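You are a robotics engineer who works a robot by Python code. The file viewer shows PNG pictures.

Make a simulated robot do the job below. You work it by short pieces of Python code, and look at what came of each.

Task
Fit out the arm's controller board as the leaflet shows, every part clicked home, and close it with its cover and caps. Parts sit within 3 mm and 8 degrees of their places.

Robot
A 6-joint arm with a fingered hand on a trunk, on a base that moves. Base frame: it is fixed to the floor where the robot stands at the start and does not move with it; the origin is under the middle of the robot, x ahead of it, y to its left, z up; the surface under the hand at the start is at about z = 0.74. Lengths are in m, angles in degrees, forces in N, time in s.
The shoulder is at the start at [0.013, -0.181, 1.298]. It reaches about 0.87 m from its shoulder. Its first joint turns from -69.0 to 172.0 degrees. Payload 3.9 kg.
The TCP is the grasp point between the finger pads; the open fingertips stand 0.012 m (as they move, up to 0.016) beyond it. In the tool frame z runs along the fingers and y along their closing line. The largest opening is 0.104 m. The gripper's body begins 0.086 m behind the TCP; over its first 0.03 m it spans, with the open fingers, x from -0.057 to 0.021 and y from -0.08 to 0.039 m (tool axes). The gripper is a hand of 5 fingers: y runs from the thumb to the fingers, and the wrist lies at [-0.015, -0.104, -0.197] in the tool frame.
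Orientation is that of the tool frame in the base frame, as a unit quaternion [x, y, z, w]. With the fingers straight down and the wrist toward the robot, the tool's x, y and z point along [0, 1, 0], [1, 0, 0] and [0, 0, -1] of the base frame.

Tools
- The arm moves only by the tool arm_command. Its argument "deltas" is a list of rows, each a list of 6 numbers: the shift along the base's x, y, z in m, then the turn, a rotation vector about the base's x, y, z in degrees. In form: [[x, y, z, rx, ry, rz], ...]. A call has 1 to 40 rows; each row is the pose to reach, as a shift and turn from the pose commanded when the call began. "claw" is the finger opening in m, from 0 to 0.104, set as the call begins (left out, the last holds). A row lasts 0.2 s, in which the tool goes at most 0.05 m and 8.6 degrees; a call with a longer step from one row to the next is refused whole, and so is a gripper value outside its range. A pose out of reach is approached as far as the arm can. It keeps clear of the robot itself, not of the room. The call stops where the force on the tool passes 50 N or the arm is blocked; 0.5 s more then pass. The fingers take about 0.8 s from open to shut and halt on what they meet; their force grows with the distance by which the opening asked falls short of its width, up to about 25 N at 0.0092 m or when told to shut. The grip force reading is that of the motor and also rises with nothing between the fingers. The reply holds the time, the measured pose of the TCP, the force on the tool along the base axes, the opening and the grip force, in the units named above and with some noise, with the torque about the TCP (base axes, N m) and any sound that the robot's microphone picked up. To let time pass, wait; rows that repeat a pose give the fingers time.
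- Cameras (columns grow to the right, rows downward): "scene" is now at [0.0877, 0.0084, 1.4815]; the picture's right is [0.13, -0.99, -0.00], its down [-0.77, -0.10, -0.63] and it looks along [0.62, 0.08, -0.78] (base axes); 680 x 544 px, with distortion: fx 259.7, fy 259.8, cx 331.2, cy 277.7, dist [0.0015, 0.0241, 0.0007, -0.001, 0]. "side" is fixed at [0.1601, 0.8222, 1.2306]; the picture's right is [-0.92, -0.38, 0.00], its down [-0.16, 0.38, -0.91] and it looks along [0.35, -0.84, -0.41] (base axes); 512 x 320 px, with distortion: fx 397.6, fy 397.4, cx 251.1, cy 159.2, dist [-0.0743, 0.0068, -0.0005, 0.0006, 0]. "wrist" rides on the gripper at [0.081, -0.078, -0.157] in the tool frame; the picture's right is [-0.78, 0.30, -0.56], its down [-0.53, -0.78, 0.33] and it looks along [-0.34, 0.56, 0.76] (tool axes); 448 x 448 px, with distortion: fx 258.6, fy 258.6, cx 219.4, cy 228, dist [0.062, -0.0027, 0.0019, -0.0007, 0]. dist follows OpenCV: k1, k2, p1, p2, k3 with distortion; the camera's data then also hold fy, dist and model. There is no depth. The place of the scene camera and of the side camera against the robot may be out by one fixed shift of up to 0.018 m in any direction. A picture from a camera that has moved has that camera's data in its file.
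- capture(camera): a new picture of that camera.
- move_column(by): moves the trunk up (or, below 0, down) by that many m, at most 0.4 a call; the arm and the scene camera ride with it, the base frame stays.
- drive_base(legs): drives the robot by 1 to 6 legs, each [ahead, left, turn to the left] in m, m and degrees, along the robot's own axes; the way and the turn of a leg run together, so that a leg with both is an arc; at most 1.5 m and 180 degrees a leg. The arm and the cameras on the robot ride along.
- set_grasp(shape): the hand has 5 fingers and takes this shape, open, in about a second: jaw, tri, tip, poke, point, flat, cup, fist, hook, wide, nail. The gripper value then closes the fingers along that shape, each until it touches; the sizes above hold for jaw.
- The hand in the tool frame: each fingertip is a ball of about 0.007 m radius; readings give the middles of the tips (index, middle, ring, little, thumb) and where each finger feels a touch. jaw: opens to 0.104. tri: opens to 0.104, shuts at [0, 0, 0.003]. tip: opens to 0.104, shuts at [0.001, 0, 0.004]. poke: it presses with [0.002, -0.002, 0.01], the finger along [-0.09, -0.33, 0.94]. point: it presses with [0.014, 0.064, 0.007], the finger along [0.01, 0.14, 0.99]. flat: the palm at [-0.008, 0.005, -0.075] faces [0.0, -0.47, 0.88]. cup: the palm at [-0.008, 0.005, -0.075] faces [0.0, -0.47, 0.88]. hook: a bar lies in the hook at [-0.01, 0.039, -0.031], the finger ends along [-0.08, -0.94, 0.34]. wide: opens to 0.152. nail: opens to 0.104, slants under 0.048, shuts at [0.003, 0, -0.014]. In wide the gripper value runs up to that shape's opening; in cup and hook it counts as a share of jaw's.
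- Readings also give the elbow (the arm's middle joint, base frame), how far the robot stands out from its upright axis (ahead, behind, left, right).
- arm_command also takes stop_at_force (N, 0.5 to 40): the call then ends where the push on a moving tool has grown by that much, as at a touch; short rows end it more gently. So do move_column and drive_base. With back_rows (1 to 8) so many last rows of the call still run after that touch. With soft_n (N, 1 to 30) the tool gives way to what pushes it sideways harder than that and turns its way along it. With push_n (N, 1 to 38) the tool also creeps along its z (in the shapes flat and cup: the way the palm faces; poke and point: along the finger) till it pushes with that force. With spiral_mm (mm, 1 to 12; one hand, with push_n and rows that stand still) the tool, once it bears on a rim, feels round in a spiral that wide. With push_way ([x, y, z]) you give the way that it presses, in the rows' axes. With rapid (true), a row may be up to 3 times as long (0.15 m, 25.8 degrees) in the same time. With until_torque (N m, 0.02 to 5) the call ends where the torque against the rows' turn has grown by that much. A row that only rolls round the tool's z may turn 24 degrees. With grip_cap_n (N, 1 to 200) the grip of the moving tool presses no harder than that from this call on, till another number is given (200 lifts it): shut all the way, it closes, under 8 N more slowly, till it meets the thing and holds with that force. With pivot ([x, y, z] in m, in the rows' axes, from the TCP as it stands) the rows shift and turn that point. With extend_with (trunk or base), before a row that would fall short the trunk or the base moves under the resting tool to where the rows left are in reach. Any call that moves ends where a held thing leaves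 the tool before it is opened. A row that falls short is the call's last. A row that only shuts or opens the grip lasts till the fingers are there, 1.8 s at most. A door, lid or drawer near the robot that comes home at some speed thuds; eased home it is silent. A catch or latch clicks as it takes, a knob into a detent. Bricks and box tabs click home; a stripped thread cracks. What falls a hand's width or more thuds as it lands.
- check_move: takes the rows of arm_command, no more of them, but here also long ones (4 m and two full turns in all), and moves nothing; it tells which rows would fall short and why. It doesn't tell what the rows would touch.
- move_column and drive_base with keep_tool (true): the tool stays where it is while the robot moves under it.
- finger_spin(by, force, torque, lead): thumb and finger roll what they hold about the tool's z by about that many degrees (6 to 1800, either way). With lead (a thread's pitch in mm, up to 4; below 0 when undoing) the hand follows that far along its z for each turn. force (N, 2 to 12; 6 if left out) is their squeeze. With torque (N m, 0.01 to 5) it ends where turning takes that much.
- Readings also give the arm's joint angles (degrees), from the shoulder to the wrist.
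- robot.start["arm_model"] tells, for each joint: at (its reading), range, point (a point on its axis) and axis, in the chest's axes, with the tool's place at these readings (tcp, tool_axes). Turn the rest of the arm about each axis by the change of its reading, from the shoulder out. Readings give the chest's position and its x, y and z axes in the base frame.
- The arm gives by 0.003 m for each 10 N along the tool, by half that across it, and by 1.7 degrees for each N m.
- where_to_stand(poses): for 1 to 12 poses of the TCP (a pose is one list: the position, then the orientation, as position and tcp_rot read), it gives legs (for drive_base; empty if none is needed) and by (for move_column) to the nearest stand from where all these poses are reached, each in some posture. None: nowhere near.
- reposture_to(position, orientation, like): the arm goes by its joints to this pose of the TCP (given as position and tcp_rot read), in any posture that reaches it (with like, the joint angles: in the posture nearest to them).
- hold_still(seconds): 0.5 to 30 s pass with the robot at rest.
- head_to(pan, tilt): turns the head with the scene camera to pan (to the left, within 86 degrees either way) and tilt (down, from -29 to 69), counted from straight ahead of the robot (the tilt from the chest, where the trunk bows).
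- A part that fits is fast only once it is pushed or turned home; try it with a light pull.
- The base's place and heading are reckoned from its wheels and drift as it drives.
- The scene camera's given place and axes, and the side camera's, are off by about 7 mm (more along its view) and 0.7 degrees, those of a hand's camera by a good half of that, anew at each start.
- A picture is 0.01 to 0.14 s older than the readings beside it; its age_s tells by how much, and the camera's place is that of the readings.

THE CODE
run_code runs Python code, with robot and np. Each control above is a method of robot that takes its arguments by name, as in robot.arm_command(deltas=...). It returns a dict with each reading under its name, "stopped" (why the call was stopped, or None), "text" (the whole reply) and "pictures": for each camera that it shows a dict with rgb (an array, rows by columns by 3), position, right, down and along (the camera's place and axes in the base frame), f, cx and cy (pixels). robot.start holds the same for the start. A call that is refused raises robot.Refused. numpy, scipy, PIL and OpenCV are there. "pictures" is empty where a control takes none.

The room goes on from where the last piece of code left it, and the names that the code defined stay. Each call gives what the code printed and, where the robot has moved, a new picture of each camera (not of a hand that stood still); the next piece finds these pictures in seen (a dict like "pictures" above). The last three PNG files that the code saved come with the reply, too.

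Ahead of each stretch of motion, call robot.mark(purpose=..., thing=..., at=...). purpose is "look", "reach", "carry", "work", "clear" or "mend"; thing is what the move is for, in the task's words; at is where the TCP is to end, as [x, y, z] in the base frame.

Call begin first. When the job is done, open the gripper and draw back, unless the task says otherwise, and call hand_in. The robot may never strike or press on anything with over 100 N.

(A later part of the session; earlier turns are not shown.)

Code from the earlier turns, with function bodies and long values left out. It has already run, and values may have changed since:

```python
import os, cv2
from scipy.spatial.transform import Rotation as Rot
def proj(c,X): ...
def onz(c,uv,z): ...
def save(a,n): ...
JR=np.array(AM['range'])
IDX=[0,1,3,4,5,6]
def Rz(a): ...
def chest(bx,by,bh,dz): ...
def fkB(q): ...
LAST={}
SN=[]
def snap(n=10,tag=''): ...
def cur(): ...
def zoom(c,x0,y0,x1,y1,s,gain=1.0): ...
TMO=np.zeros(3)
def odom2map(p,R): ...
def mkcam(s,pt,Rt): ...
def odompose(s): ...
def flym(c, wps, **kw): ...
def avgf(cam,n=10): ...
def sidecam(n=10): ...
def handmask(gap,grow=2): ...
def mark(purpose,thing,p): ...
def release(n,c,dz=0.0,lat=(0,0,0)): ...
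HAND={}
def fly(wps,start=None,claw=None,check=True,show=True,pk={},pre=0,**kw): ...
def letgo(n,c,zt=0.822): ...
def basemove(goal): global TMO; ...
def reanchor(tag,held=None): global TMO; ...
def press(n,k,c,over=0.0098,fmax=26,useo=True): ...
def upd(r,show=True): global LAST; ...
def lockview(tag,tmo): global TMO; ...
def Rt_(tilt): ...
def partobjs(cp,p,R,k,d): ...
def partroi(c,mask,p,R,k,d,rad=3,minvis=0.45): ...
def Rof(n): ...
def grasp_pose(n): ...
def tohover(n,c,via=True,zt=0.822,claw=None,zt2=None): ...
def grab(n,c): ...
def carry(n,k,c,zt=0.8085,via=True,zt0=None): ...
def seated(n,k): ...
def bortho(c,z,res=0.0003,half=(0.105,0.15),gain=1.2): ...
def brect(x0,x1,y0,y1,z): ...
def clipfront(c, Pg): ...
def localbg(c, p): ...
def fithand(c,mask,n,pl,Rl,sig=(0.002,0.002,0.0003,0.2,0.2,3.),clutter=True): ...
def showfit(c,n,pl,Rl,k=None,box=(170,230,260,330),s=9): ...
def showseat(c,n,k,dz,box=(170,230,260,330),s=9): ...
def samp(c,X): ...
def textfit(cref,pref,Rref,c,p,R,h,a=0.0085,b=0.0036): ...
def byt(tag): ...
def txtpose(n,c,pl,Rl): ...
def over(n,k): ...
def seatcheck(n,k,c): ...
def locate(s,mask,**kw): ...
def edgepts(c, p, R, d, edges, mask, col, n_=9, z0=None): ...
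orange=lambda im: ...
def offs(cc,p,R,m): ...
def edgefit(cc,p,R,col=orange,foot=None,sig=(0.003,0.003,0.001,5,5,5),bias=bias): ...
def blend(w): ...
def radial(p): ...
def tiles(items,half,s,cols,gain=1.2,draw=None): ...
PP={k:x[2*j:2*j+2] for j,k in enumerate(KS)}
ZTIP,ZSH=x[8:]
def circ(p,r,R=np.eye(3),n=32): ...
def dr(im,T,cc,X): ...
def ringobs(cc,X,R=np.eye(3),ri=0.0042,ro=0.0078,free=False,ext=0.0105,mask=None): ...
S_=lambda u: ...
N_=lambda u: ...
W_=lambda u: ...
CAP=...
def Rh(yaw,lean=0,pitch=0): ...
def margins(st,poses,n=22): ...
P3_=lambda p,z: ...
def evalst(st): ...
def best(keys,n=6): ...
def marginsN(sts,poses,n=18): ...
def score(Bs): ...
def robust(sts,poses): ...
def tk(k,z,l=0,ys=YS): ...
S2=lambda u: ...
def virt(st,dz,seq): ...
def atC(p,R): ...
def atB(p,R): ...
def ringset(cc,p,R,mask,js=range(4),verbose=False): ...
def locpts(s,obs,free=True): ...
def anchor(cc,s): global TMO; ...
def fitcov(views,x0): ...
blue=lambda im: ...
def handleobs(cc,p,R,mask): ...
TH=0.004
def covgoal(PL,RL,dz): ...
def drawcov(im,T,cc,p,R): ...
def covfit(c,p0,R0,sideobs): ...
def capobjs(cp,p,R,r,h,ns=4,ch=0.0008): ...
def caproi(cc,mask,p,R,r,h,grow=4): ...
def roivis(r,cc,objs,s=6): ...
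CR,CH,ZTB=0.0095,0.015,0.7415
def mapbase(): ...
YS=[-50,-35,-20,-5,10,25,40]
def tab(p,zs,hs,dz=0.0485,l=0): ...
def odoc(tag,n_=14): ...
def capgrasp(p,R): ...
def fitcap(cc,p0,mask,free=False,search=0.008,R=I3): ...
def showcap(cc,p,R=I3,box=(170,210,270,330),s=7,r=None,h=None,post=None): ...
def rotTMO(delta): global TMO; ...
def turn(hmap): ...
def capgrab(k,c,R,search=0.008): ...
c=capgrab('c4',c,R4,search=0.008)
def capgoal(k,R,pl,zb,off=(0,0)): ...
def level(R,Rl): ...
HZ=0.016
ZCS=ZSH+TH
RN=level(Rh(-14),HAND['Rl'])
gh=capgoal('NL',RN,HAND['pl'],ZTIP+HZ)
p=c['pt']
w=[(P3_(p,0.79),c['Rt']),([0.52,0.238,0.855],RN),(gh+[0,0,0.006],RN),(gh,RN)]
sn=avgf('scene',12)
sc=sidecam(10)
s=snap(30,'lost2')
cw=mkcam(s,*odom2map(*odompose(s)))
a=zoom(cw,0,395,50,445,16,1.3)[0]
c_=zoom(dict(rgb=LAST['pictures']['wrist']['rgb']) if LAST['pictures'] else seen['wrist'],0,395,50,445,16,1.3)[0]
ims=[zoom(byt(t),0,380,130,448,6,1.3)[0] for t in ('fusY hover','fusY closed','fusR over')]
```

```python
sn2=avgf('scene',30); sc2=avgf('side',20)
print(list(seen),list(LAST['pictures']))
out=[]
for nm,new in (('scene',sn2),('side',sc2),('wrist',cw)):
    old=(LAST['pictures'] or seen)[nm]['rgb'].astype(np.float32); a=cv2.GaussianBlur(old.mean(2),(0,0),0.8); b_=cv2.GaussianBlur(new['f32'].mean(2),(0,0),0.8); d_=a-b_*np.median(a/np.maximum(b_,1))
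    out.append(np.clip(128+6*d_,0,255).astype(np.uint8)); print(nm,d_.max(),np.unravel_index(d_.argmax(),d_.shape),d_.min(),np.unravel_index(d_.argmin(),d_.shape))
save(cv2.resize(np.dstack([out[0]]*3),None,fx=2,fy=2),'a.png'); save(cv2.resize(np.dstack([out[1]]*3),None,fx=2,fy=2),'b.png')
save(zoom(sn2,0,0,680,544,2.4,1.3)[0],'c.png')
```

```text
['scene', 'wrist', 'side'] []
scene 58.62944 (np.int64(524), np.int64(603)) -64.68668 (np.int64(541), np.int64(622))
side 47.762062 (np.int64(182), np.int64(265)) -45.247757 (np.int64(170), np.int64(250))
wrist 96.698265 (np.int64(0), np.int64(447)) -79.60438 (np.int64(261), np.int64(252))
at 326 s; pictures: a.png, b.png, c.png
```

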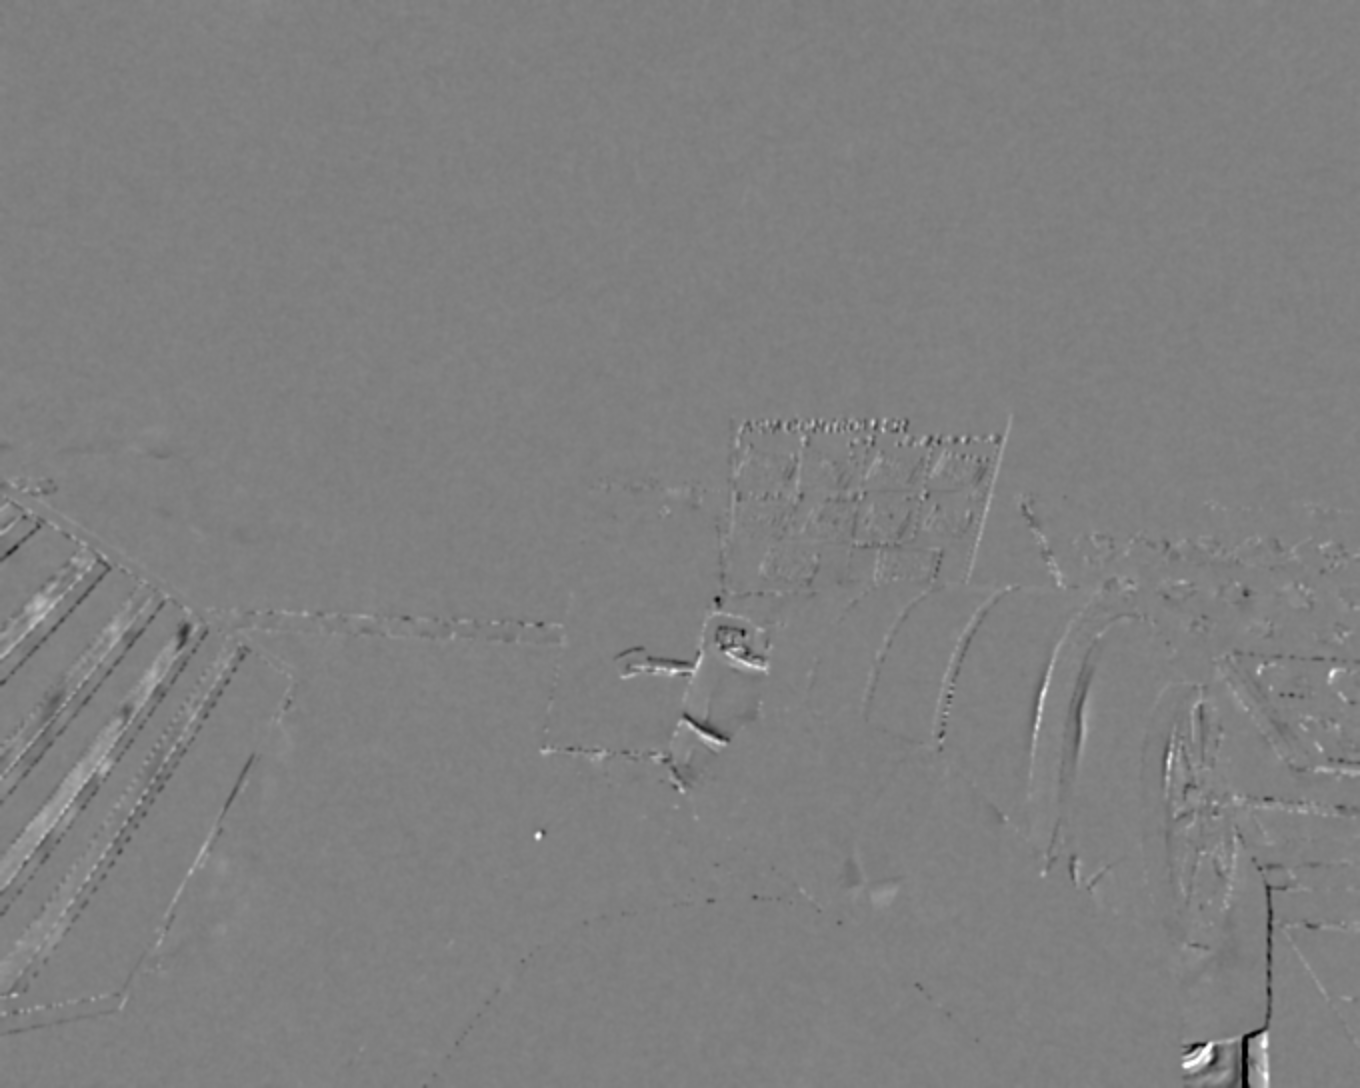

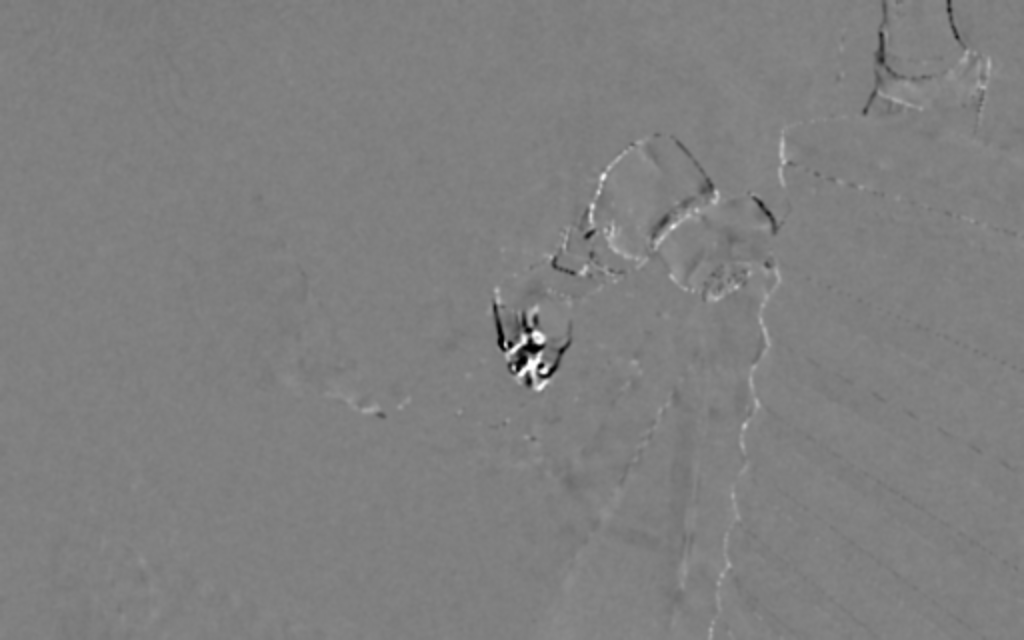

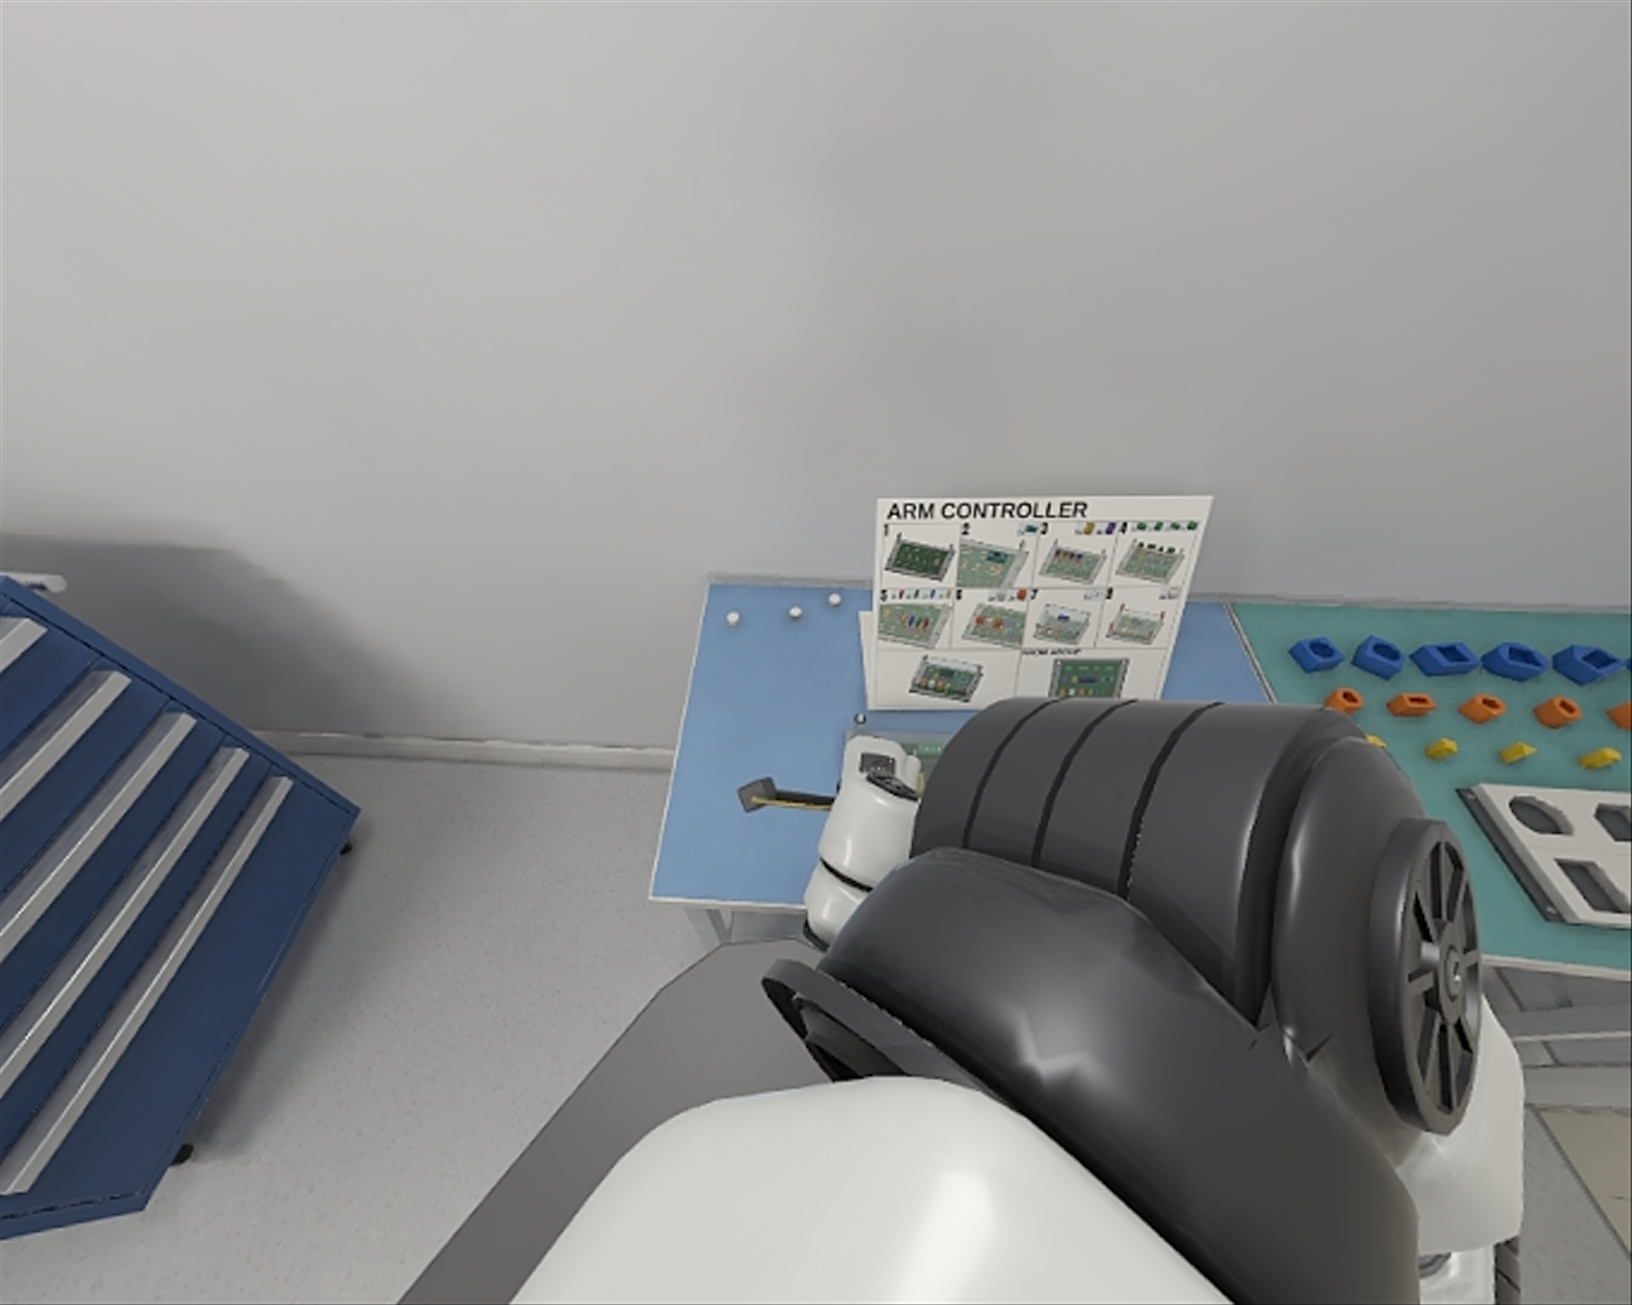

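```python
def mapcam(q):
    q=dict(q); Q=Rz(TMO[2]); q['position']=Q@q['position']+[TMO[0],TMO[1],0]
    for k in('right','down','along'): q[k]=Q@q[k]
    return q
sm=mapcam(sn2); print(sm['position'],seen['scene']['age_s'])
for z in (0.01,0.2,0.4,0.6): print(z,np.round(onz(sm,np.array([269.,417.5]),z),3))
for nm,u in dict(caster1=(144,353),caster2=(76,481),cornerA=(150,337),cornerB=(60,504)).items(): print(nm,np.round(onz(sm,np.array(u,float),0.02 if 'cas' in nm else 0.1),3))
a=cv2.GaussianBlur(sn['f32'].mean(2),(0,0),0.8); b_=cv2.GaussianBlur(sn2['f32'].mean(2),(0,0),0.8); d_=a-b_*np.median(a/np.maximum(b_,1))
save(cv2.resize(np.dstack([np.clip(128+25*d_[280:,:360],0,255).astype(np.uint8)]*3),None,fx=4,fy=4),'a.png')
save(np.hstack([zoom(dict(rgb=seen['scene']['rgb']),249,397,289,437,16,1.0)[0],zoom(sn2,249,397,289,437,16,1.0)[0]]),'b.png')
for z in (0.012,0.03,0.06,0.1):
    for pt_ in (0,15,28):
        r=robot.where_to_stand(poses=[[-0.2,0.8,z]+list(map(float,Rot.from_matrix(Rh(90,0,-pt_)).as_quat()))]); print(z,pt_,r['text'][:200].replace('\n',' | '))
```

```text
[0.1074 0.2553 1.5255] 0.04
0.01 [0.325 0.572 0.01 ]
0.2 [0.297 0.533 0.2  ]
0.4 [0.269 0.491 0.4  ]
0.6 [0.24  0.449 0.6  ]
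caster1 [0.694 1.336 0.02 ]
caster2 [0.131 1.387 0.02 ]
cornerA [0.756 1.282 0.1  ]
cornerB [0.066 1.344 0.1  ]
0.012 0 legs: None | by: None
0.012 15 legs: None | by: None
0.012 28 legs: None | by: None
0.03 0 legs: None | by: None
0.03 15 legs: None | by: None
0.03 28 legs: None | by: None
0.06 0 legs: None | by: None
0.06 15 legs: None | by: None
0.06 28 legs: None | by: None
0.1 0 legs: None | by: None
0.1 15 legs: [[-0.15, 0.525, 0.0], [0.0, 0.0, 30.0]] | by: -0.4
0.1 28 legs: [[-0.075, 0.3, 0.0], [0.0, 0.0, 90.0]] | by: -0.4
at 326 s; pictures: scene, wrist, side, a.png, b.png
```

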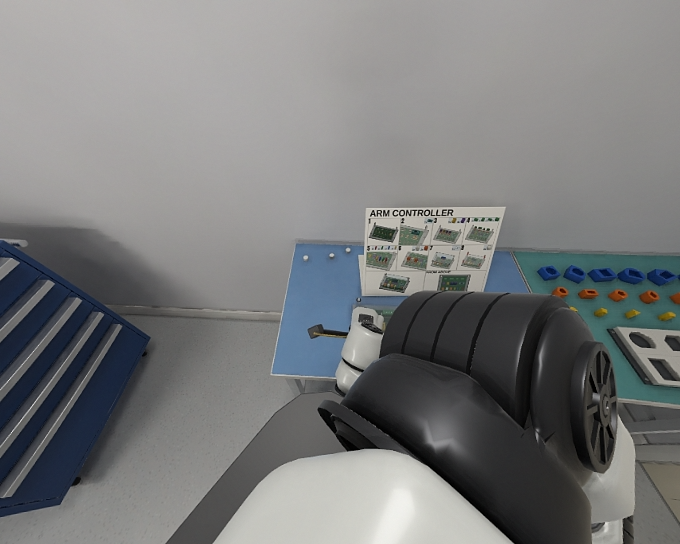

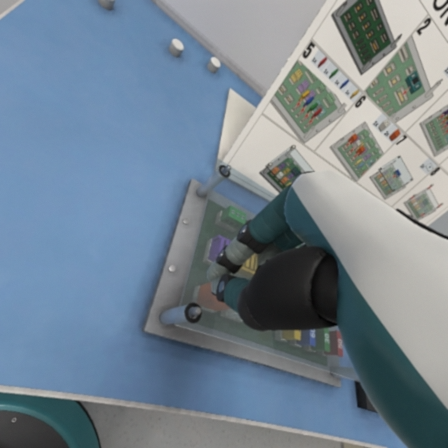

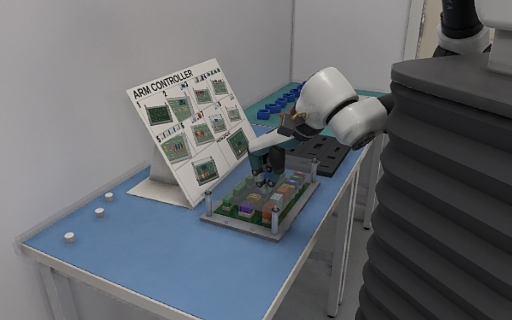

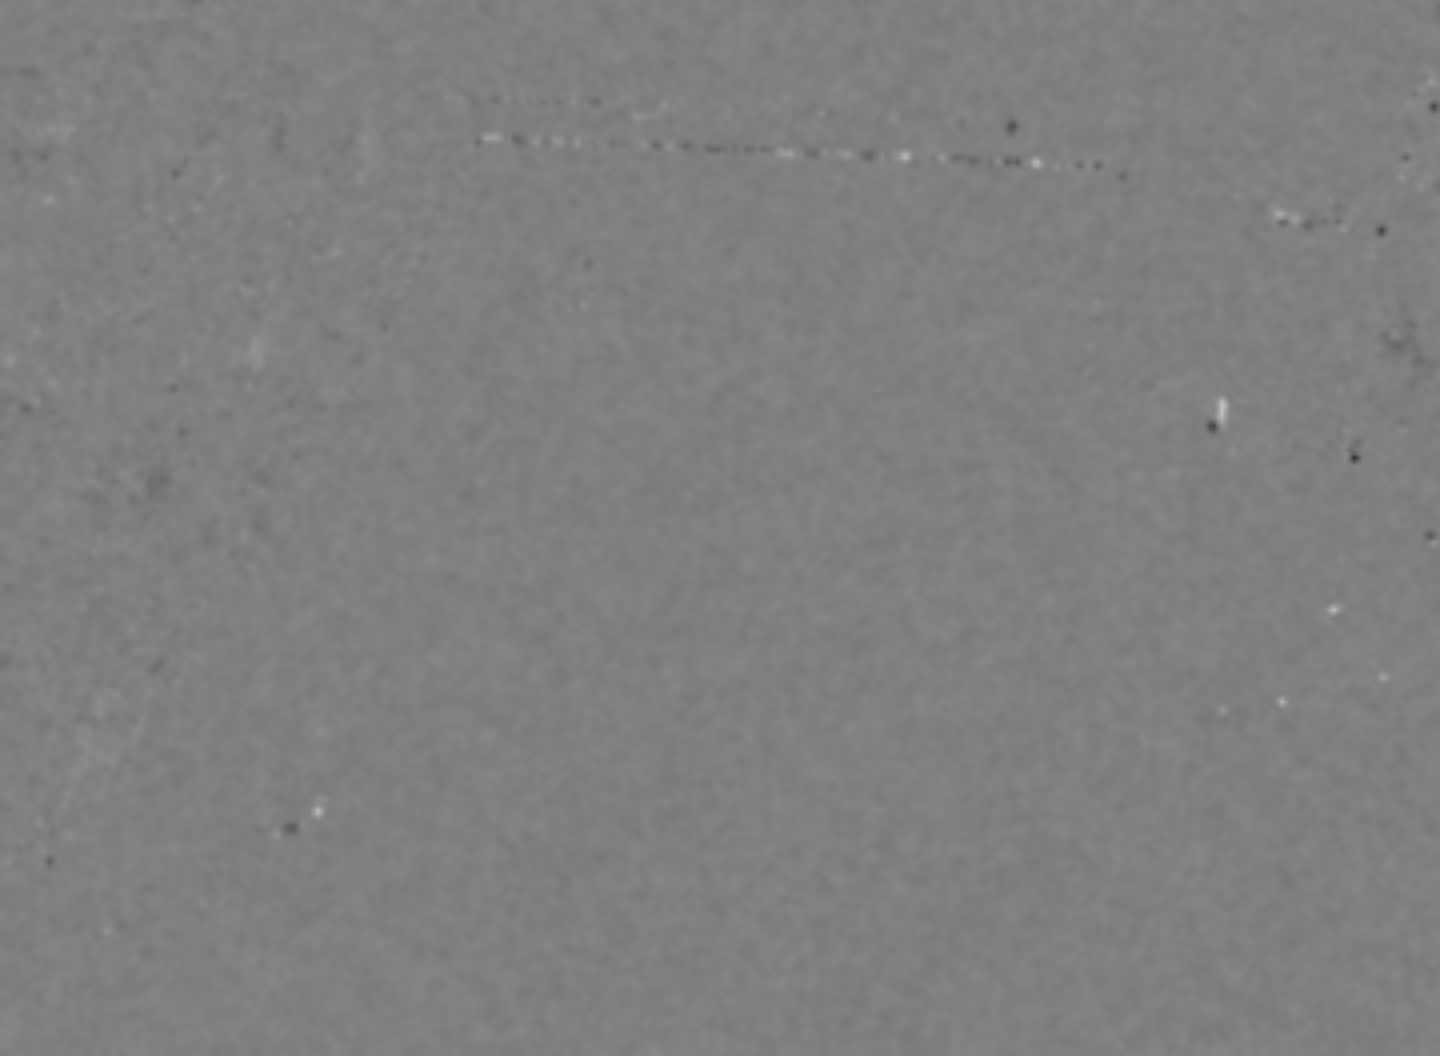

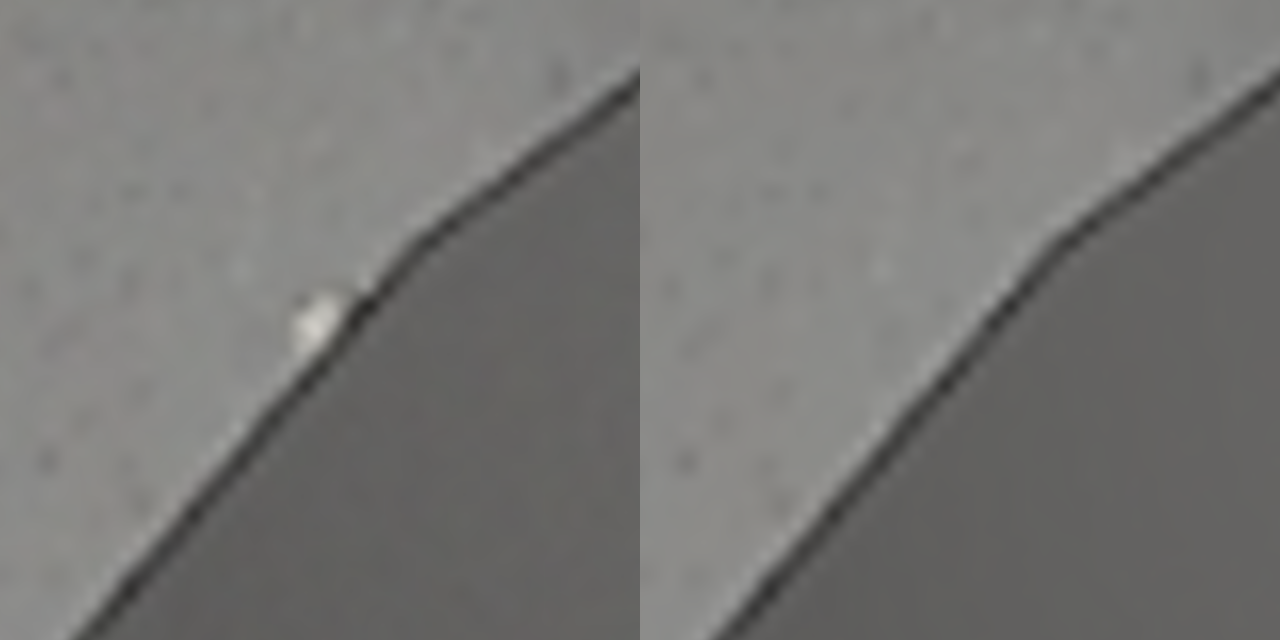

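```python
sn3=avgf('scene',40)
a=np.hstack([zoom(q,58,466,98,506,14,1.6)[0] for q in (sn,sn3)]); b_=np.hstack([zoom(q,284,366,324,406,14,1.3)[0] for q in (sn,sn3)])
save(np.vstack([a,b_]),'a.png')
print(np.round(onz(sm,np.array([72.5,487.]),0.01),3),np.round(onz(sm,np.array([303,386.5]),0.01),3))
```

```text
[0.112 1.397 0.01 ] [0.469 0.401 0.01 ]
at 326 s; pictures: a.png
```

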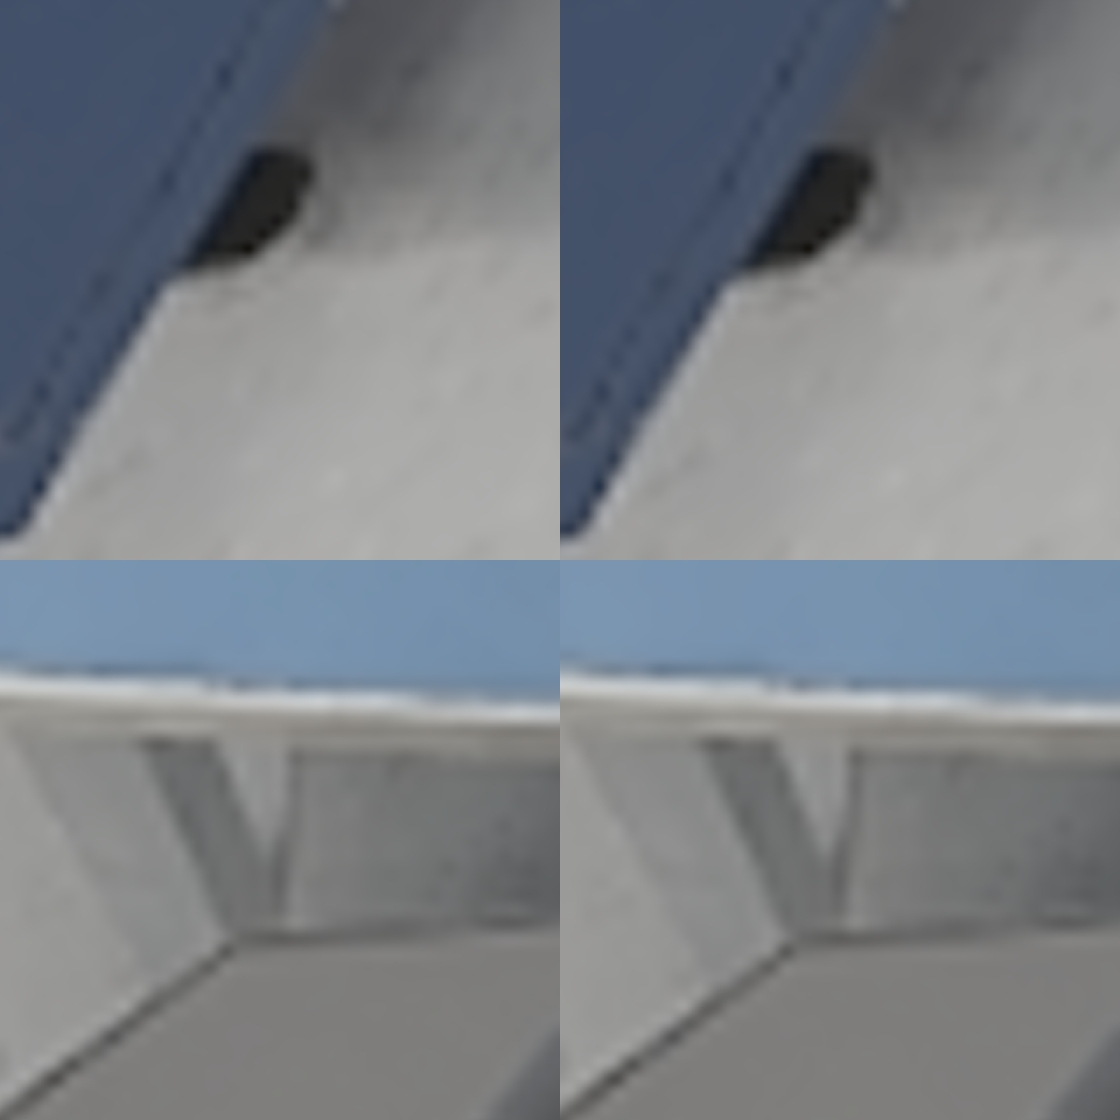

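```python
from scipy.optimize import minimize
DZMIN=0.0485-0.449; cpL,cRL=chest(0,0,0,DZMIN); print(cpL)
def tipw(q,t):
    a,b,P,J=fkB(np.array(q,float)[None]); return cpL+cRL@(a[0]+b[0]@t),cRL@b[0],cpL+P[0]@cRL.T
rng=np.random.default_rng(0)
for nm,t in (('pinch mid',np.array([0,0,0.0035])),('thumb',np.array([0,-0.0135,0.003])),('point',np.array([0.014,0.063,0.0])),('flat',np.array([-0.01,0.106,-0.02]))):
    for rmin in (0.0,0.30,0.32,0.34):
        bs=None
        for k in range(6):
            q0=np.array([0,10,10,0,0,0.])+rng.normal(0,[10,5,5,60,15,60])
            r=minimize(lambda q:tipw(q,t)[0][2]*100,np.clip(q0,JR[IDX,0],JR[IDX,1]),bounds=list(zip(JR[IDX,0],JR[IDX,1])),constraints=[dict(type='ineq',fun=lambda q:(np.linalg.norm(tipw(q,t)[0][:2])-rmin)*100)],method='SLSQP',options=dict(maxiter=300,eps=1e-3,ftol=1e-8))
            if r.success and (bs is None or r.fun<bs.fun): bs=r
        X,R_,P_=tipw(bs.x,t); print(nm,rmin,np.round(X,4),np.round(bs.x),'wrist',np.round(P_[-2],3))
```

```text
[-0.0274 -0.0033  0.8969]
pinch mid 0.0 [ 0.0117 -0.1816  0.0228] [  -5.    0.   19.   90.    0. -112.] wrist [-0.003 -0.182  0.249]
pinch mid 0.3 [ 0.0193 -0.2994  0.0308] [  -4.    8.   19.   90.    0. -112.] wrist [ 0.002 -0.269  0.255]
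pinch mid 0.32 [ 0.0206 -0.3193  0.0337] [  -4.    9.   19.   90.    0. -112.] wrist [ 0.003 -0.284  0.257]
pinch mid 0.34 [ 0.0219 -0.3393  0.0372] [  -4.   10.   19.   90.    0. -112.] wrist [ 0.004 -0.299  0.26 ]
thumb 0.0 [ 0.0117 -0.1816  0.0285] [  -5.    0.   20.   90.    0. -107.] wrist [ 0.003 -0.182  0.249]
thumb 0.3 [ 0.0193 -0.2994  0.0366] [  -4.    8.   20.   90.    0. -107.] wrist [ 0.009 -0.27   0.255]
thumb 0.32 [ 0.0206 -0.3193  0.0395] [  -4.    9.   20.   90.    0. -107.] wrist [ 0.01  -0.285  0.257]
thumb 0.34 [ 0.0219 -0.3393  0.043 ] [  -4.   10.   20.   90.    0. -107.] wrist [ 0.011 -0.299  0.26 ]
point 0.0 [ 0.0117 -0.1816 -0.0097] [ -5.   0.  18.  90.   0. 153.] wrist [-0.012 -0.182  0.25 ]
point 0.3 [ 0.0193 -0.2994 -0.002 ] [ -4.   7.  18.  90.   0. 153.] wrist [-0.007 -0.266  0.255]
point 0.32 [ 0.0206 -0.3193  0.0009] [ -4.   9.  18.  90.   0. 153.] wrist [-0.006 -0.28   0.257]
point 0.34 [ 0.0219 -0.3393  0.0042] [ -4.  10.  18.  90.   0. 153.] wrist [-0.005 -0.295  0.259]
flat 0.0 [ 0.0117 -0.1816 -0.0262] [-5.  0. 20. 90.  0. 95.] wrist [ 0.002 -0.182  0.249]
flat 0.3 [ 0.0193 -0.2994 -0.0186] [-4.  7. 20. 90.  0. 95.] wrist [ 0.007 -0.264  0.254]
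flat 0.32 [ 0.0206 -0.3193 -0.0158] [-4.  9. 20. 90.  0. 95.] wrist [ 0.008 -0.278  0.256]
flat 0.34 [ 0.0219 -0.3393 -0.0126] [-4. 10. 20. 90.  0. 95.] wrist [ 0.009 -0.293  0.258]
at 326 s; pictures: none, as the robot has not moved
```

```python
b=LAST['robot x, y, heading']; p0,R0=cur()
X,R_,P_=tipw([-4,12,19,90,0,-112],np.zeros(3)); print(X)
for z in (0.10,0.07,0.05,0.04,0.03,0.012):
    pe=Rz(b[2])@np.array([X[0],X[1],z])+[b[0],b[1],0]; Re=Rz(b[2])@R_
    row=list(map(float,pe-p0))+list(map(float,np.degrees(Rot.from_matrix(Re@R0.T).as_rotvec())))
    print(z,robot.check_move(deltas=[row])['text'].split('\n')[0])
    print('    ',robot.where_to_stand(poses=[list(map(float,pe))+list(map(float,Rot.from_matrix(Re).as_quat()))])['text'].replace('\n',' | '))
```

```text
[ 0.0215 -0.3614  0.0448]
0.1 would fall short: row 1 (row 1: joint 6 at its end (1 is at the shoulder); short by 0.418 m and 47.0 degrees; no clear posture reaches the last pose from here; with extend_with the robot looks for a place from which the rows are in reach)
     legs: [[-0.075, 0.0, 0.0], [0.0, 0.0, -15.0]] | by: -0.4
0.07 would fall short: row 1 (row 1: joint 6 at its end (1 is at the shoulder); short by 0.449 m and 48.0 degrees; no clear posture reaches the last pose from here; with extend_with the robot looks for a place from which the rows are in reach)
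     legs: None | by: None
0.05 would fall short: row 1 (row 1: joint 6 at its end (1 is at the shoulder); short by 0.469 m and 50.0 degrees; no clear posture reaches the last pose from here; with extend_with the robot looks for a place from which the rows are in reach)
     legs: None | by: None
0.04 would fall short: row 1 (row 1: joint 6 at its end (1 is at the shoulder); short by 0.479 m and 50.0 degrees; no clear posture reaches the last pose from here; with extend_with the robot looks for a place from which the rows are in reach)
     legs: None | by: None
0.03 would fall short: row 1 (row 1: joint 6 at its end (1 is at the shoulder); short by 0.489 m and 51.0 degrees; no clear posture reaches the last pose from here; with extend_with the robot looks for a place from which the rows are in reach)
     legs: None | by: None
0.012 would fall short: row 1 (row 1: joint 6 at its end (1 is at the shoulder); short by 0.507 m and 51.0 degrees; no clear posture reaches the last pose from here; with extend_with the robot looks for a place from which the rows are in reach)
     legs: None | by: None
at 326 s; pictures: scene, wrist, side
```

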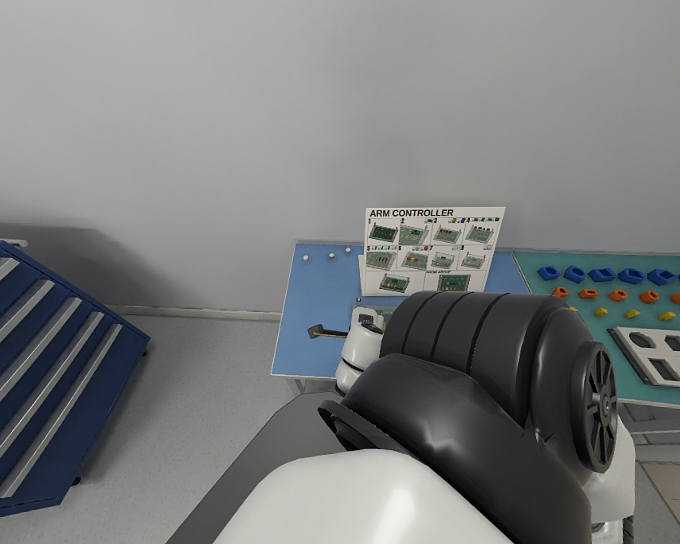

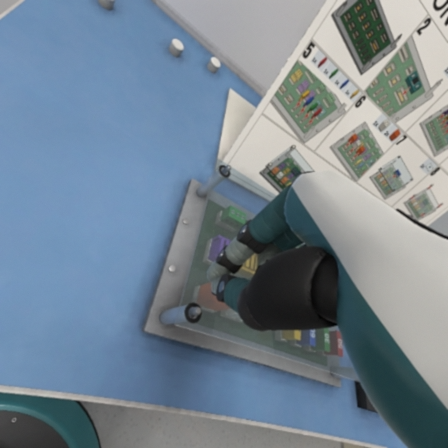

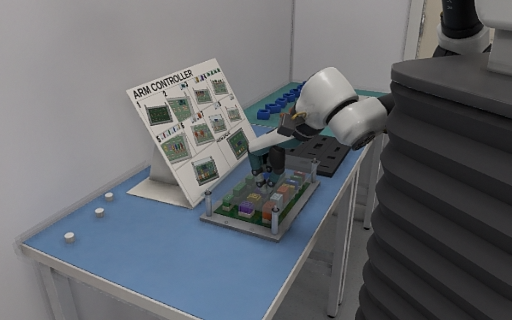

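```python
c=locate(SN[-1],handmask(0.0,3),free=True,scene=False); anchor(c,SN[-1]); mb=mapbase(); print(mb)
for k in ('c3','c2','c1'):
    x,e,v=fitcap(c,P3_(CAP[k],ZTB),None,search=0) if k!='c3' else (CAP[k],0,0); print(k,np.round(x[:2],4),e)
print('yaws',YS)
for dz in (-0.04,-0.055,-0.07):
    print(dz)
    for k,l in (('c3',0),('c2',0),('c1',-7)): print(k,end=''); tab(CAP[k],(0.751,0.776),(mb[2],),dz,l)
for k,l in (('NL',0),('FL',0),('FL',-7)): print(k,l,end=''); tab(PP[k],(0.805,0.86),(mb[2],),0.0485,l)
h4=[q for q in SN if q['tag']=='c4 hover'][0]; h4=mkcam(h4,*odom2map(*odompose(h4)))
save(zoom(h4,0,100,300,320,5,1.0)[0],'a.png')
x,e,v=fitcap(mkcam([q for q in SN if q['tag']=='c4 closed'][0],*odom2map(*odompose([q for q in SN if q['tag']=='c4 closed'][0]))),P3_(CAP['c3'],ZTB),handmask(0.012),search=0.006); print('c3',x,e)
```

```text
loc lost2 tcp [0.4062 0.1682 0.855 ] rot [ 0.   -0.16 -8.35] corr [-1.2 -0.8  0.9] [-0.08  0.03 -0.13] nL 62 eL 0.05 nS 0 eS None
 TMO [-0.0049  0.0024 -0.6485]
[ 0.0207  0.274  47.5515]
c3 [0.777 0.32 ] 0
c2 [0.7821 0.2193] 4.4844003
c1 [0.8077 0.1535] 6.56153
yaws [-50, -35, -20, -5, 10, 25, 40]
-0.04
c3   h 47.55152823297652   .   .  18  28  33  33  29
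c2   h 47.55152823297652   2  24  34  39  34  33  33
c1   h 47.55152823297652  11  25  31  29  27   .   .
-0.055
c3   h 47.55152823297652   .   7  24  33  37  36  34
c2   h 47.55152823297652  14  30  38  42  37  35  37
c1   h 47.55152823297652  20  30  36  31  30   .   .
-0.07
c3   h 47.55152823297652   .  16  29  37  41  39  39
c2   h 47.55152823297652  21  34  42  45  39  37  39
c1   h 47.55152823297652  26  35  40  34  32  26   .
NL 0   h 47.55152823297652  19  19  17  16  10   4  -2
FL 0   h 47.55152823297652  18  28  30  25  16   .   .
FL -7   h 47.55152823297652  24  31  26  18   6   .   .
c3 [0.7759 0.3192 0.0096 0.0145] 3.7504852
at 326 s; pictures: a.png
```

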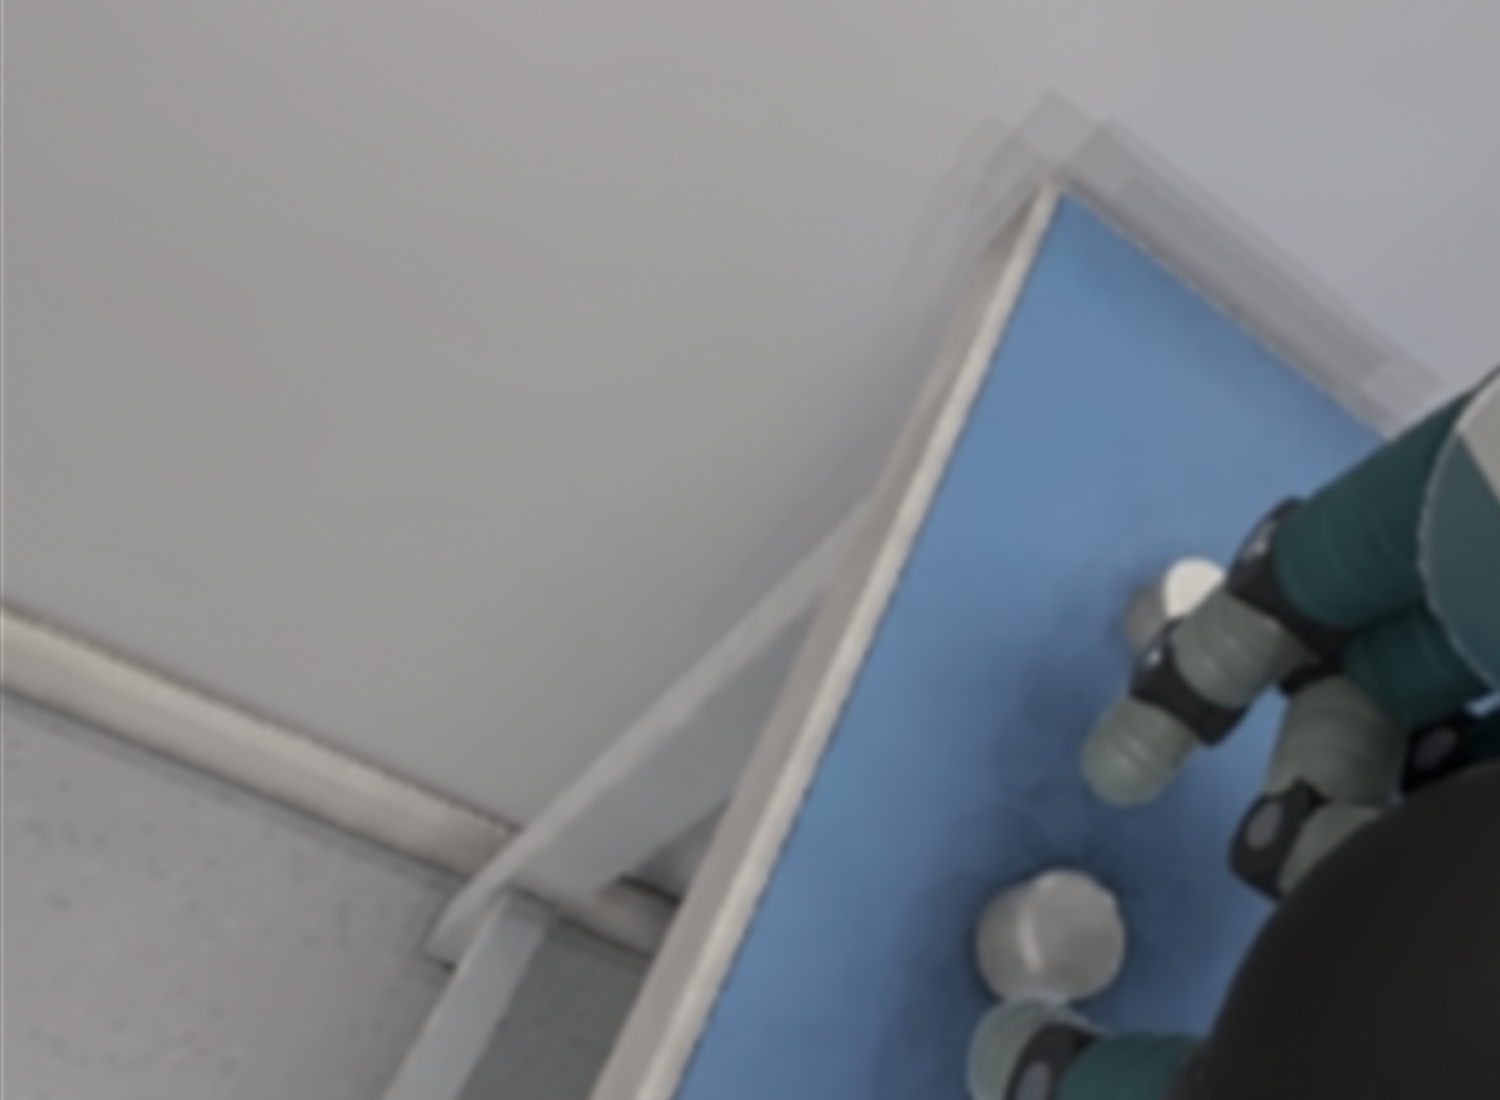

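```python
W5=lambda u:np.array(u)/5+[0,100]
print('skirting foot',[np.round(onz(h4,W5(u),0),3) for u in ((0,690),(400,890))],'table corner',np.round(onz(h4,W5((1055,180)),ZTB),3))
CAP['c3']=np.array([0.776,0.3193]); CAP['c2']=np.array([0.782,0.2193]); OPC=0.036; GHC=0.013
def capgrasp(p,R): return P3_(p,ZTB+GHC-0.0035)-R@[0.0002,0.0005,0.0035]
R2=Rh(-15); g=capgrasp(CAP['c2'],R2); mark('reach','cap',g)
upd(robot.set_grasp(shape='tri'))
flym(c,[([0.62,0.235,0.872],R2),(g+[0,0,0.122],R2)],claw=OPC,pk=dict(v1=0.005,rnd=0.05))
c=odoc('c2 high'); print(c['pt']-g,LAST['fingertips'])
r=upd(robot.move_column(by=-0.10)); print(r['trunk travel left (down, up)'],r['chest position'],r['chest axes'])
c=odoc('c2 hover'); print(c['pt']-g)
x,e,v=fitcap(c,P3_(CAP['c2'],ZTB),handmask(LAST['finger_gap']),search=0.006); print(x,e); save(showcap(c,P3_(x,ZTB)),'a.png')
```

```text
skirting foot [array([0.894, 0.607, 0.   ]), array([0.85 , 0.379, 0.   ])] table corner [0.868 0.364 0.742]
t 326.6 [0.4075, 0.1703, 0.8542] F [-0.2, 0.8, 0.0] gap 0.0965 0.1
t 329.7 [0.7844, 0.227, 0.8745] F [-0.6, -0.3, 0.2] gap 0.0352 0.1
[0.0007 0.0012 0.1204] [[0.0078, 0.0256, 0.0034], [-0.009, 0.0247, 0.0047], [-0.0253, -0.0068, -0.0542], [-0.0359, -0.0077, -0.0615], [-0.0004, -0.026, 0.0024]]
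t 331.5 [0.7839, 0.2269, 0.7779] F [-1.0, 0.5, -0.5] gap 0.0352 0.0
[-0.349, 0.108] [0.0151, 0.2498, 1.2442] [[0.6636, 0.7474, -0.0336], [-0.7477, 0.664, 0.0037], [0.0251, 0.0227, 0.9994]]
[-0.0004  0.0013  0.0236]
[0.78   0.2185 0.0096 0.0145] 5.1863856
at 332 s; pictures: scene, wrist, side, a.png
```

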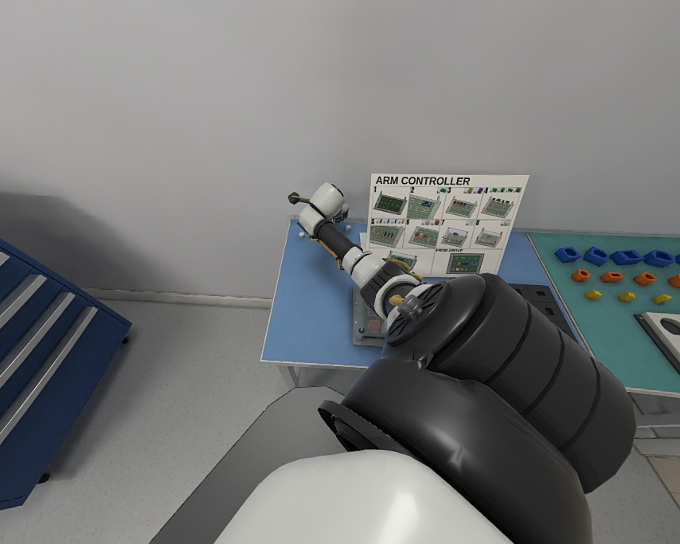

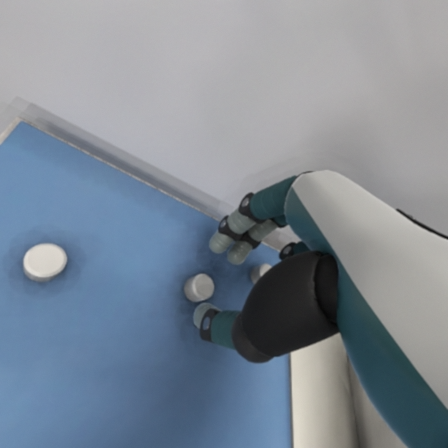

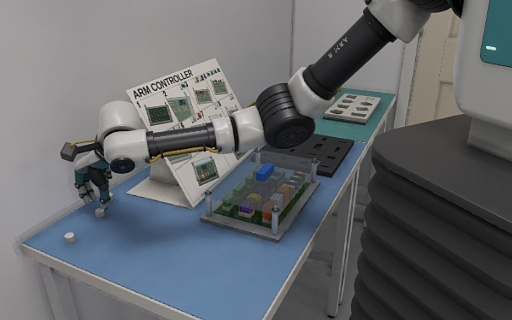

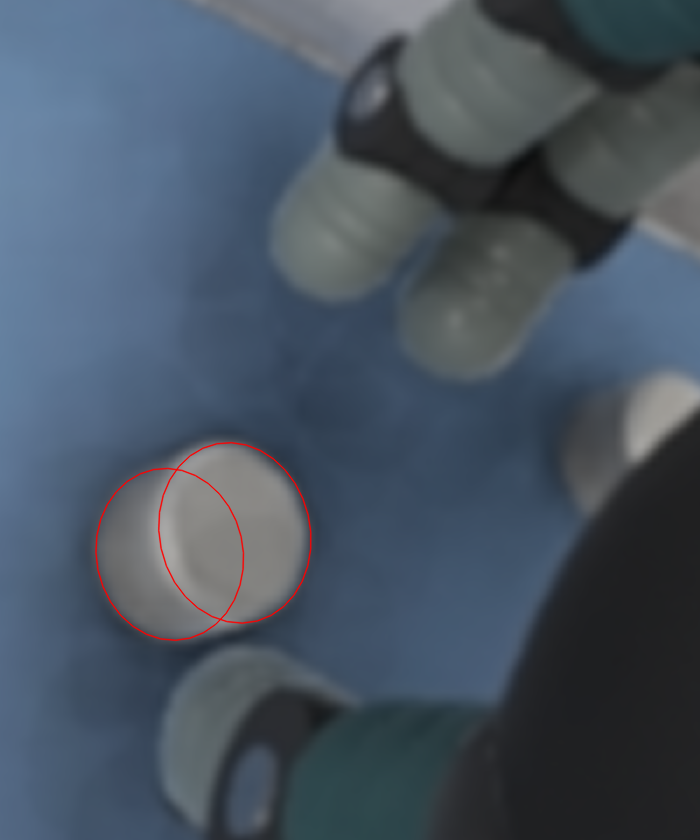

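```python
for z in (0.06,0.04,0.03,0.02,0.012):
    for pt_,ln in ((15,0),(28,0),(28,10),(28,-10),(38,0)):
        r=robot.where_to_stand(poses=[[-0.2,0.8,z]+list(map(float,Rot.from_matrix(Rh(90,ln,-pt_)).as_quat()))]); print(z,pt_,ln,r['text'][:200].replace('\n',' | '))
```

```text
0.06 15 0 legs: None | by: None
0.06 28 0 legs: None | by: None
0.06 28 10 legs: None | by: None
0.06 28 -10 legs: None | by: None
0.06 38 0 legs: None | by: None
0.04 15 0 legs: None | by: None
0.04 28 0 legs: None | by: None
0.04 28 10 legs: None | by: None
0.04 28 -10 legs: None | by: None
0.04 38 0 legs: None | by: None
0.03 15 0 legs: None | by: None
0.03 28 0 legs: None | by: None
0.03 28 10 legs: None | by: None
0.03 28 -10 legs: None | by: None
0.03 38 0 legs: None | by: None
0.02 15 0 legs: None | by: None
0.02 28 0 legs: None | by: None
0.02 28 10 legs: None | by: None
0.02 28 -10 legs: None | by: None
0.02 38 0 legs: None | by: None
0.012 15 0 legs: None | by: None
0.012 28 0 legs: None | by: None
0.012 28 10 legs: None | by: None
0.012 28 -10 legs: None | by: None
0.012 38 0 legs: None | by: None
at 332 s; pictures: scene, wrist, side
```

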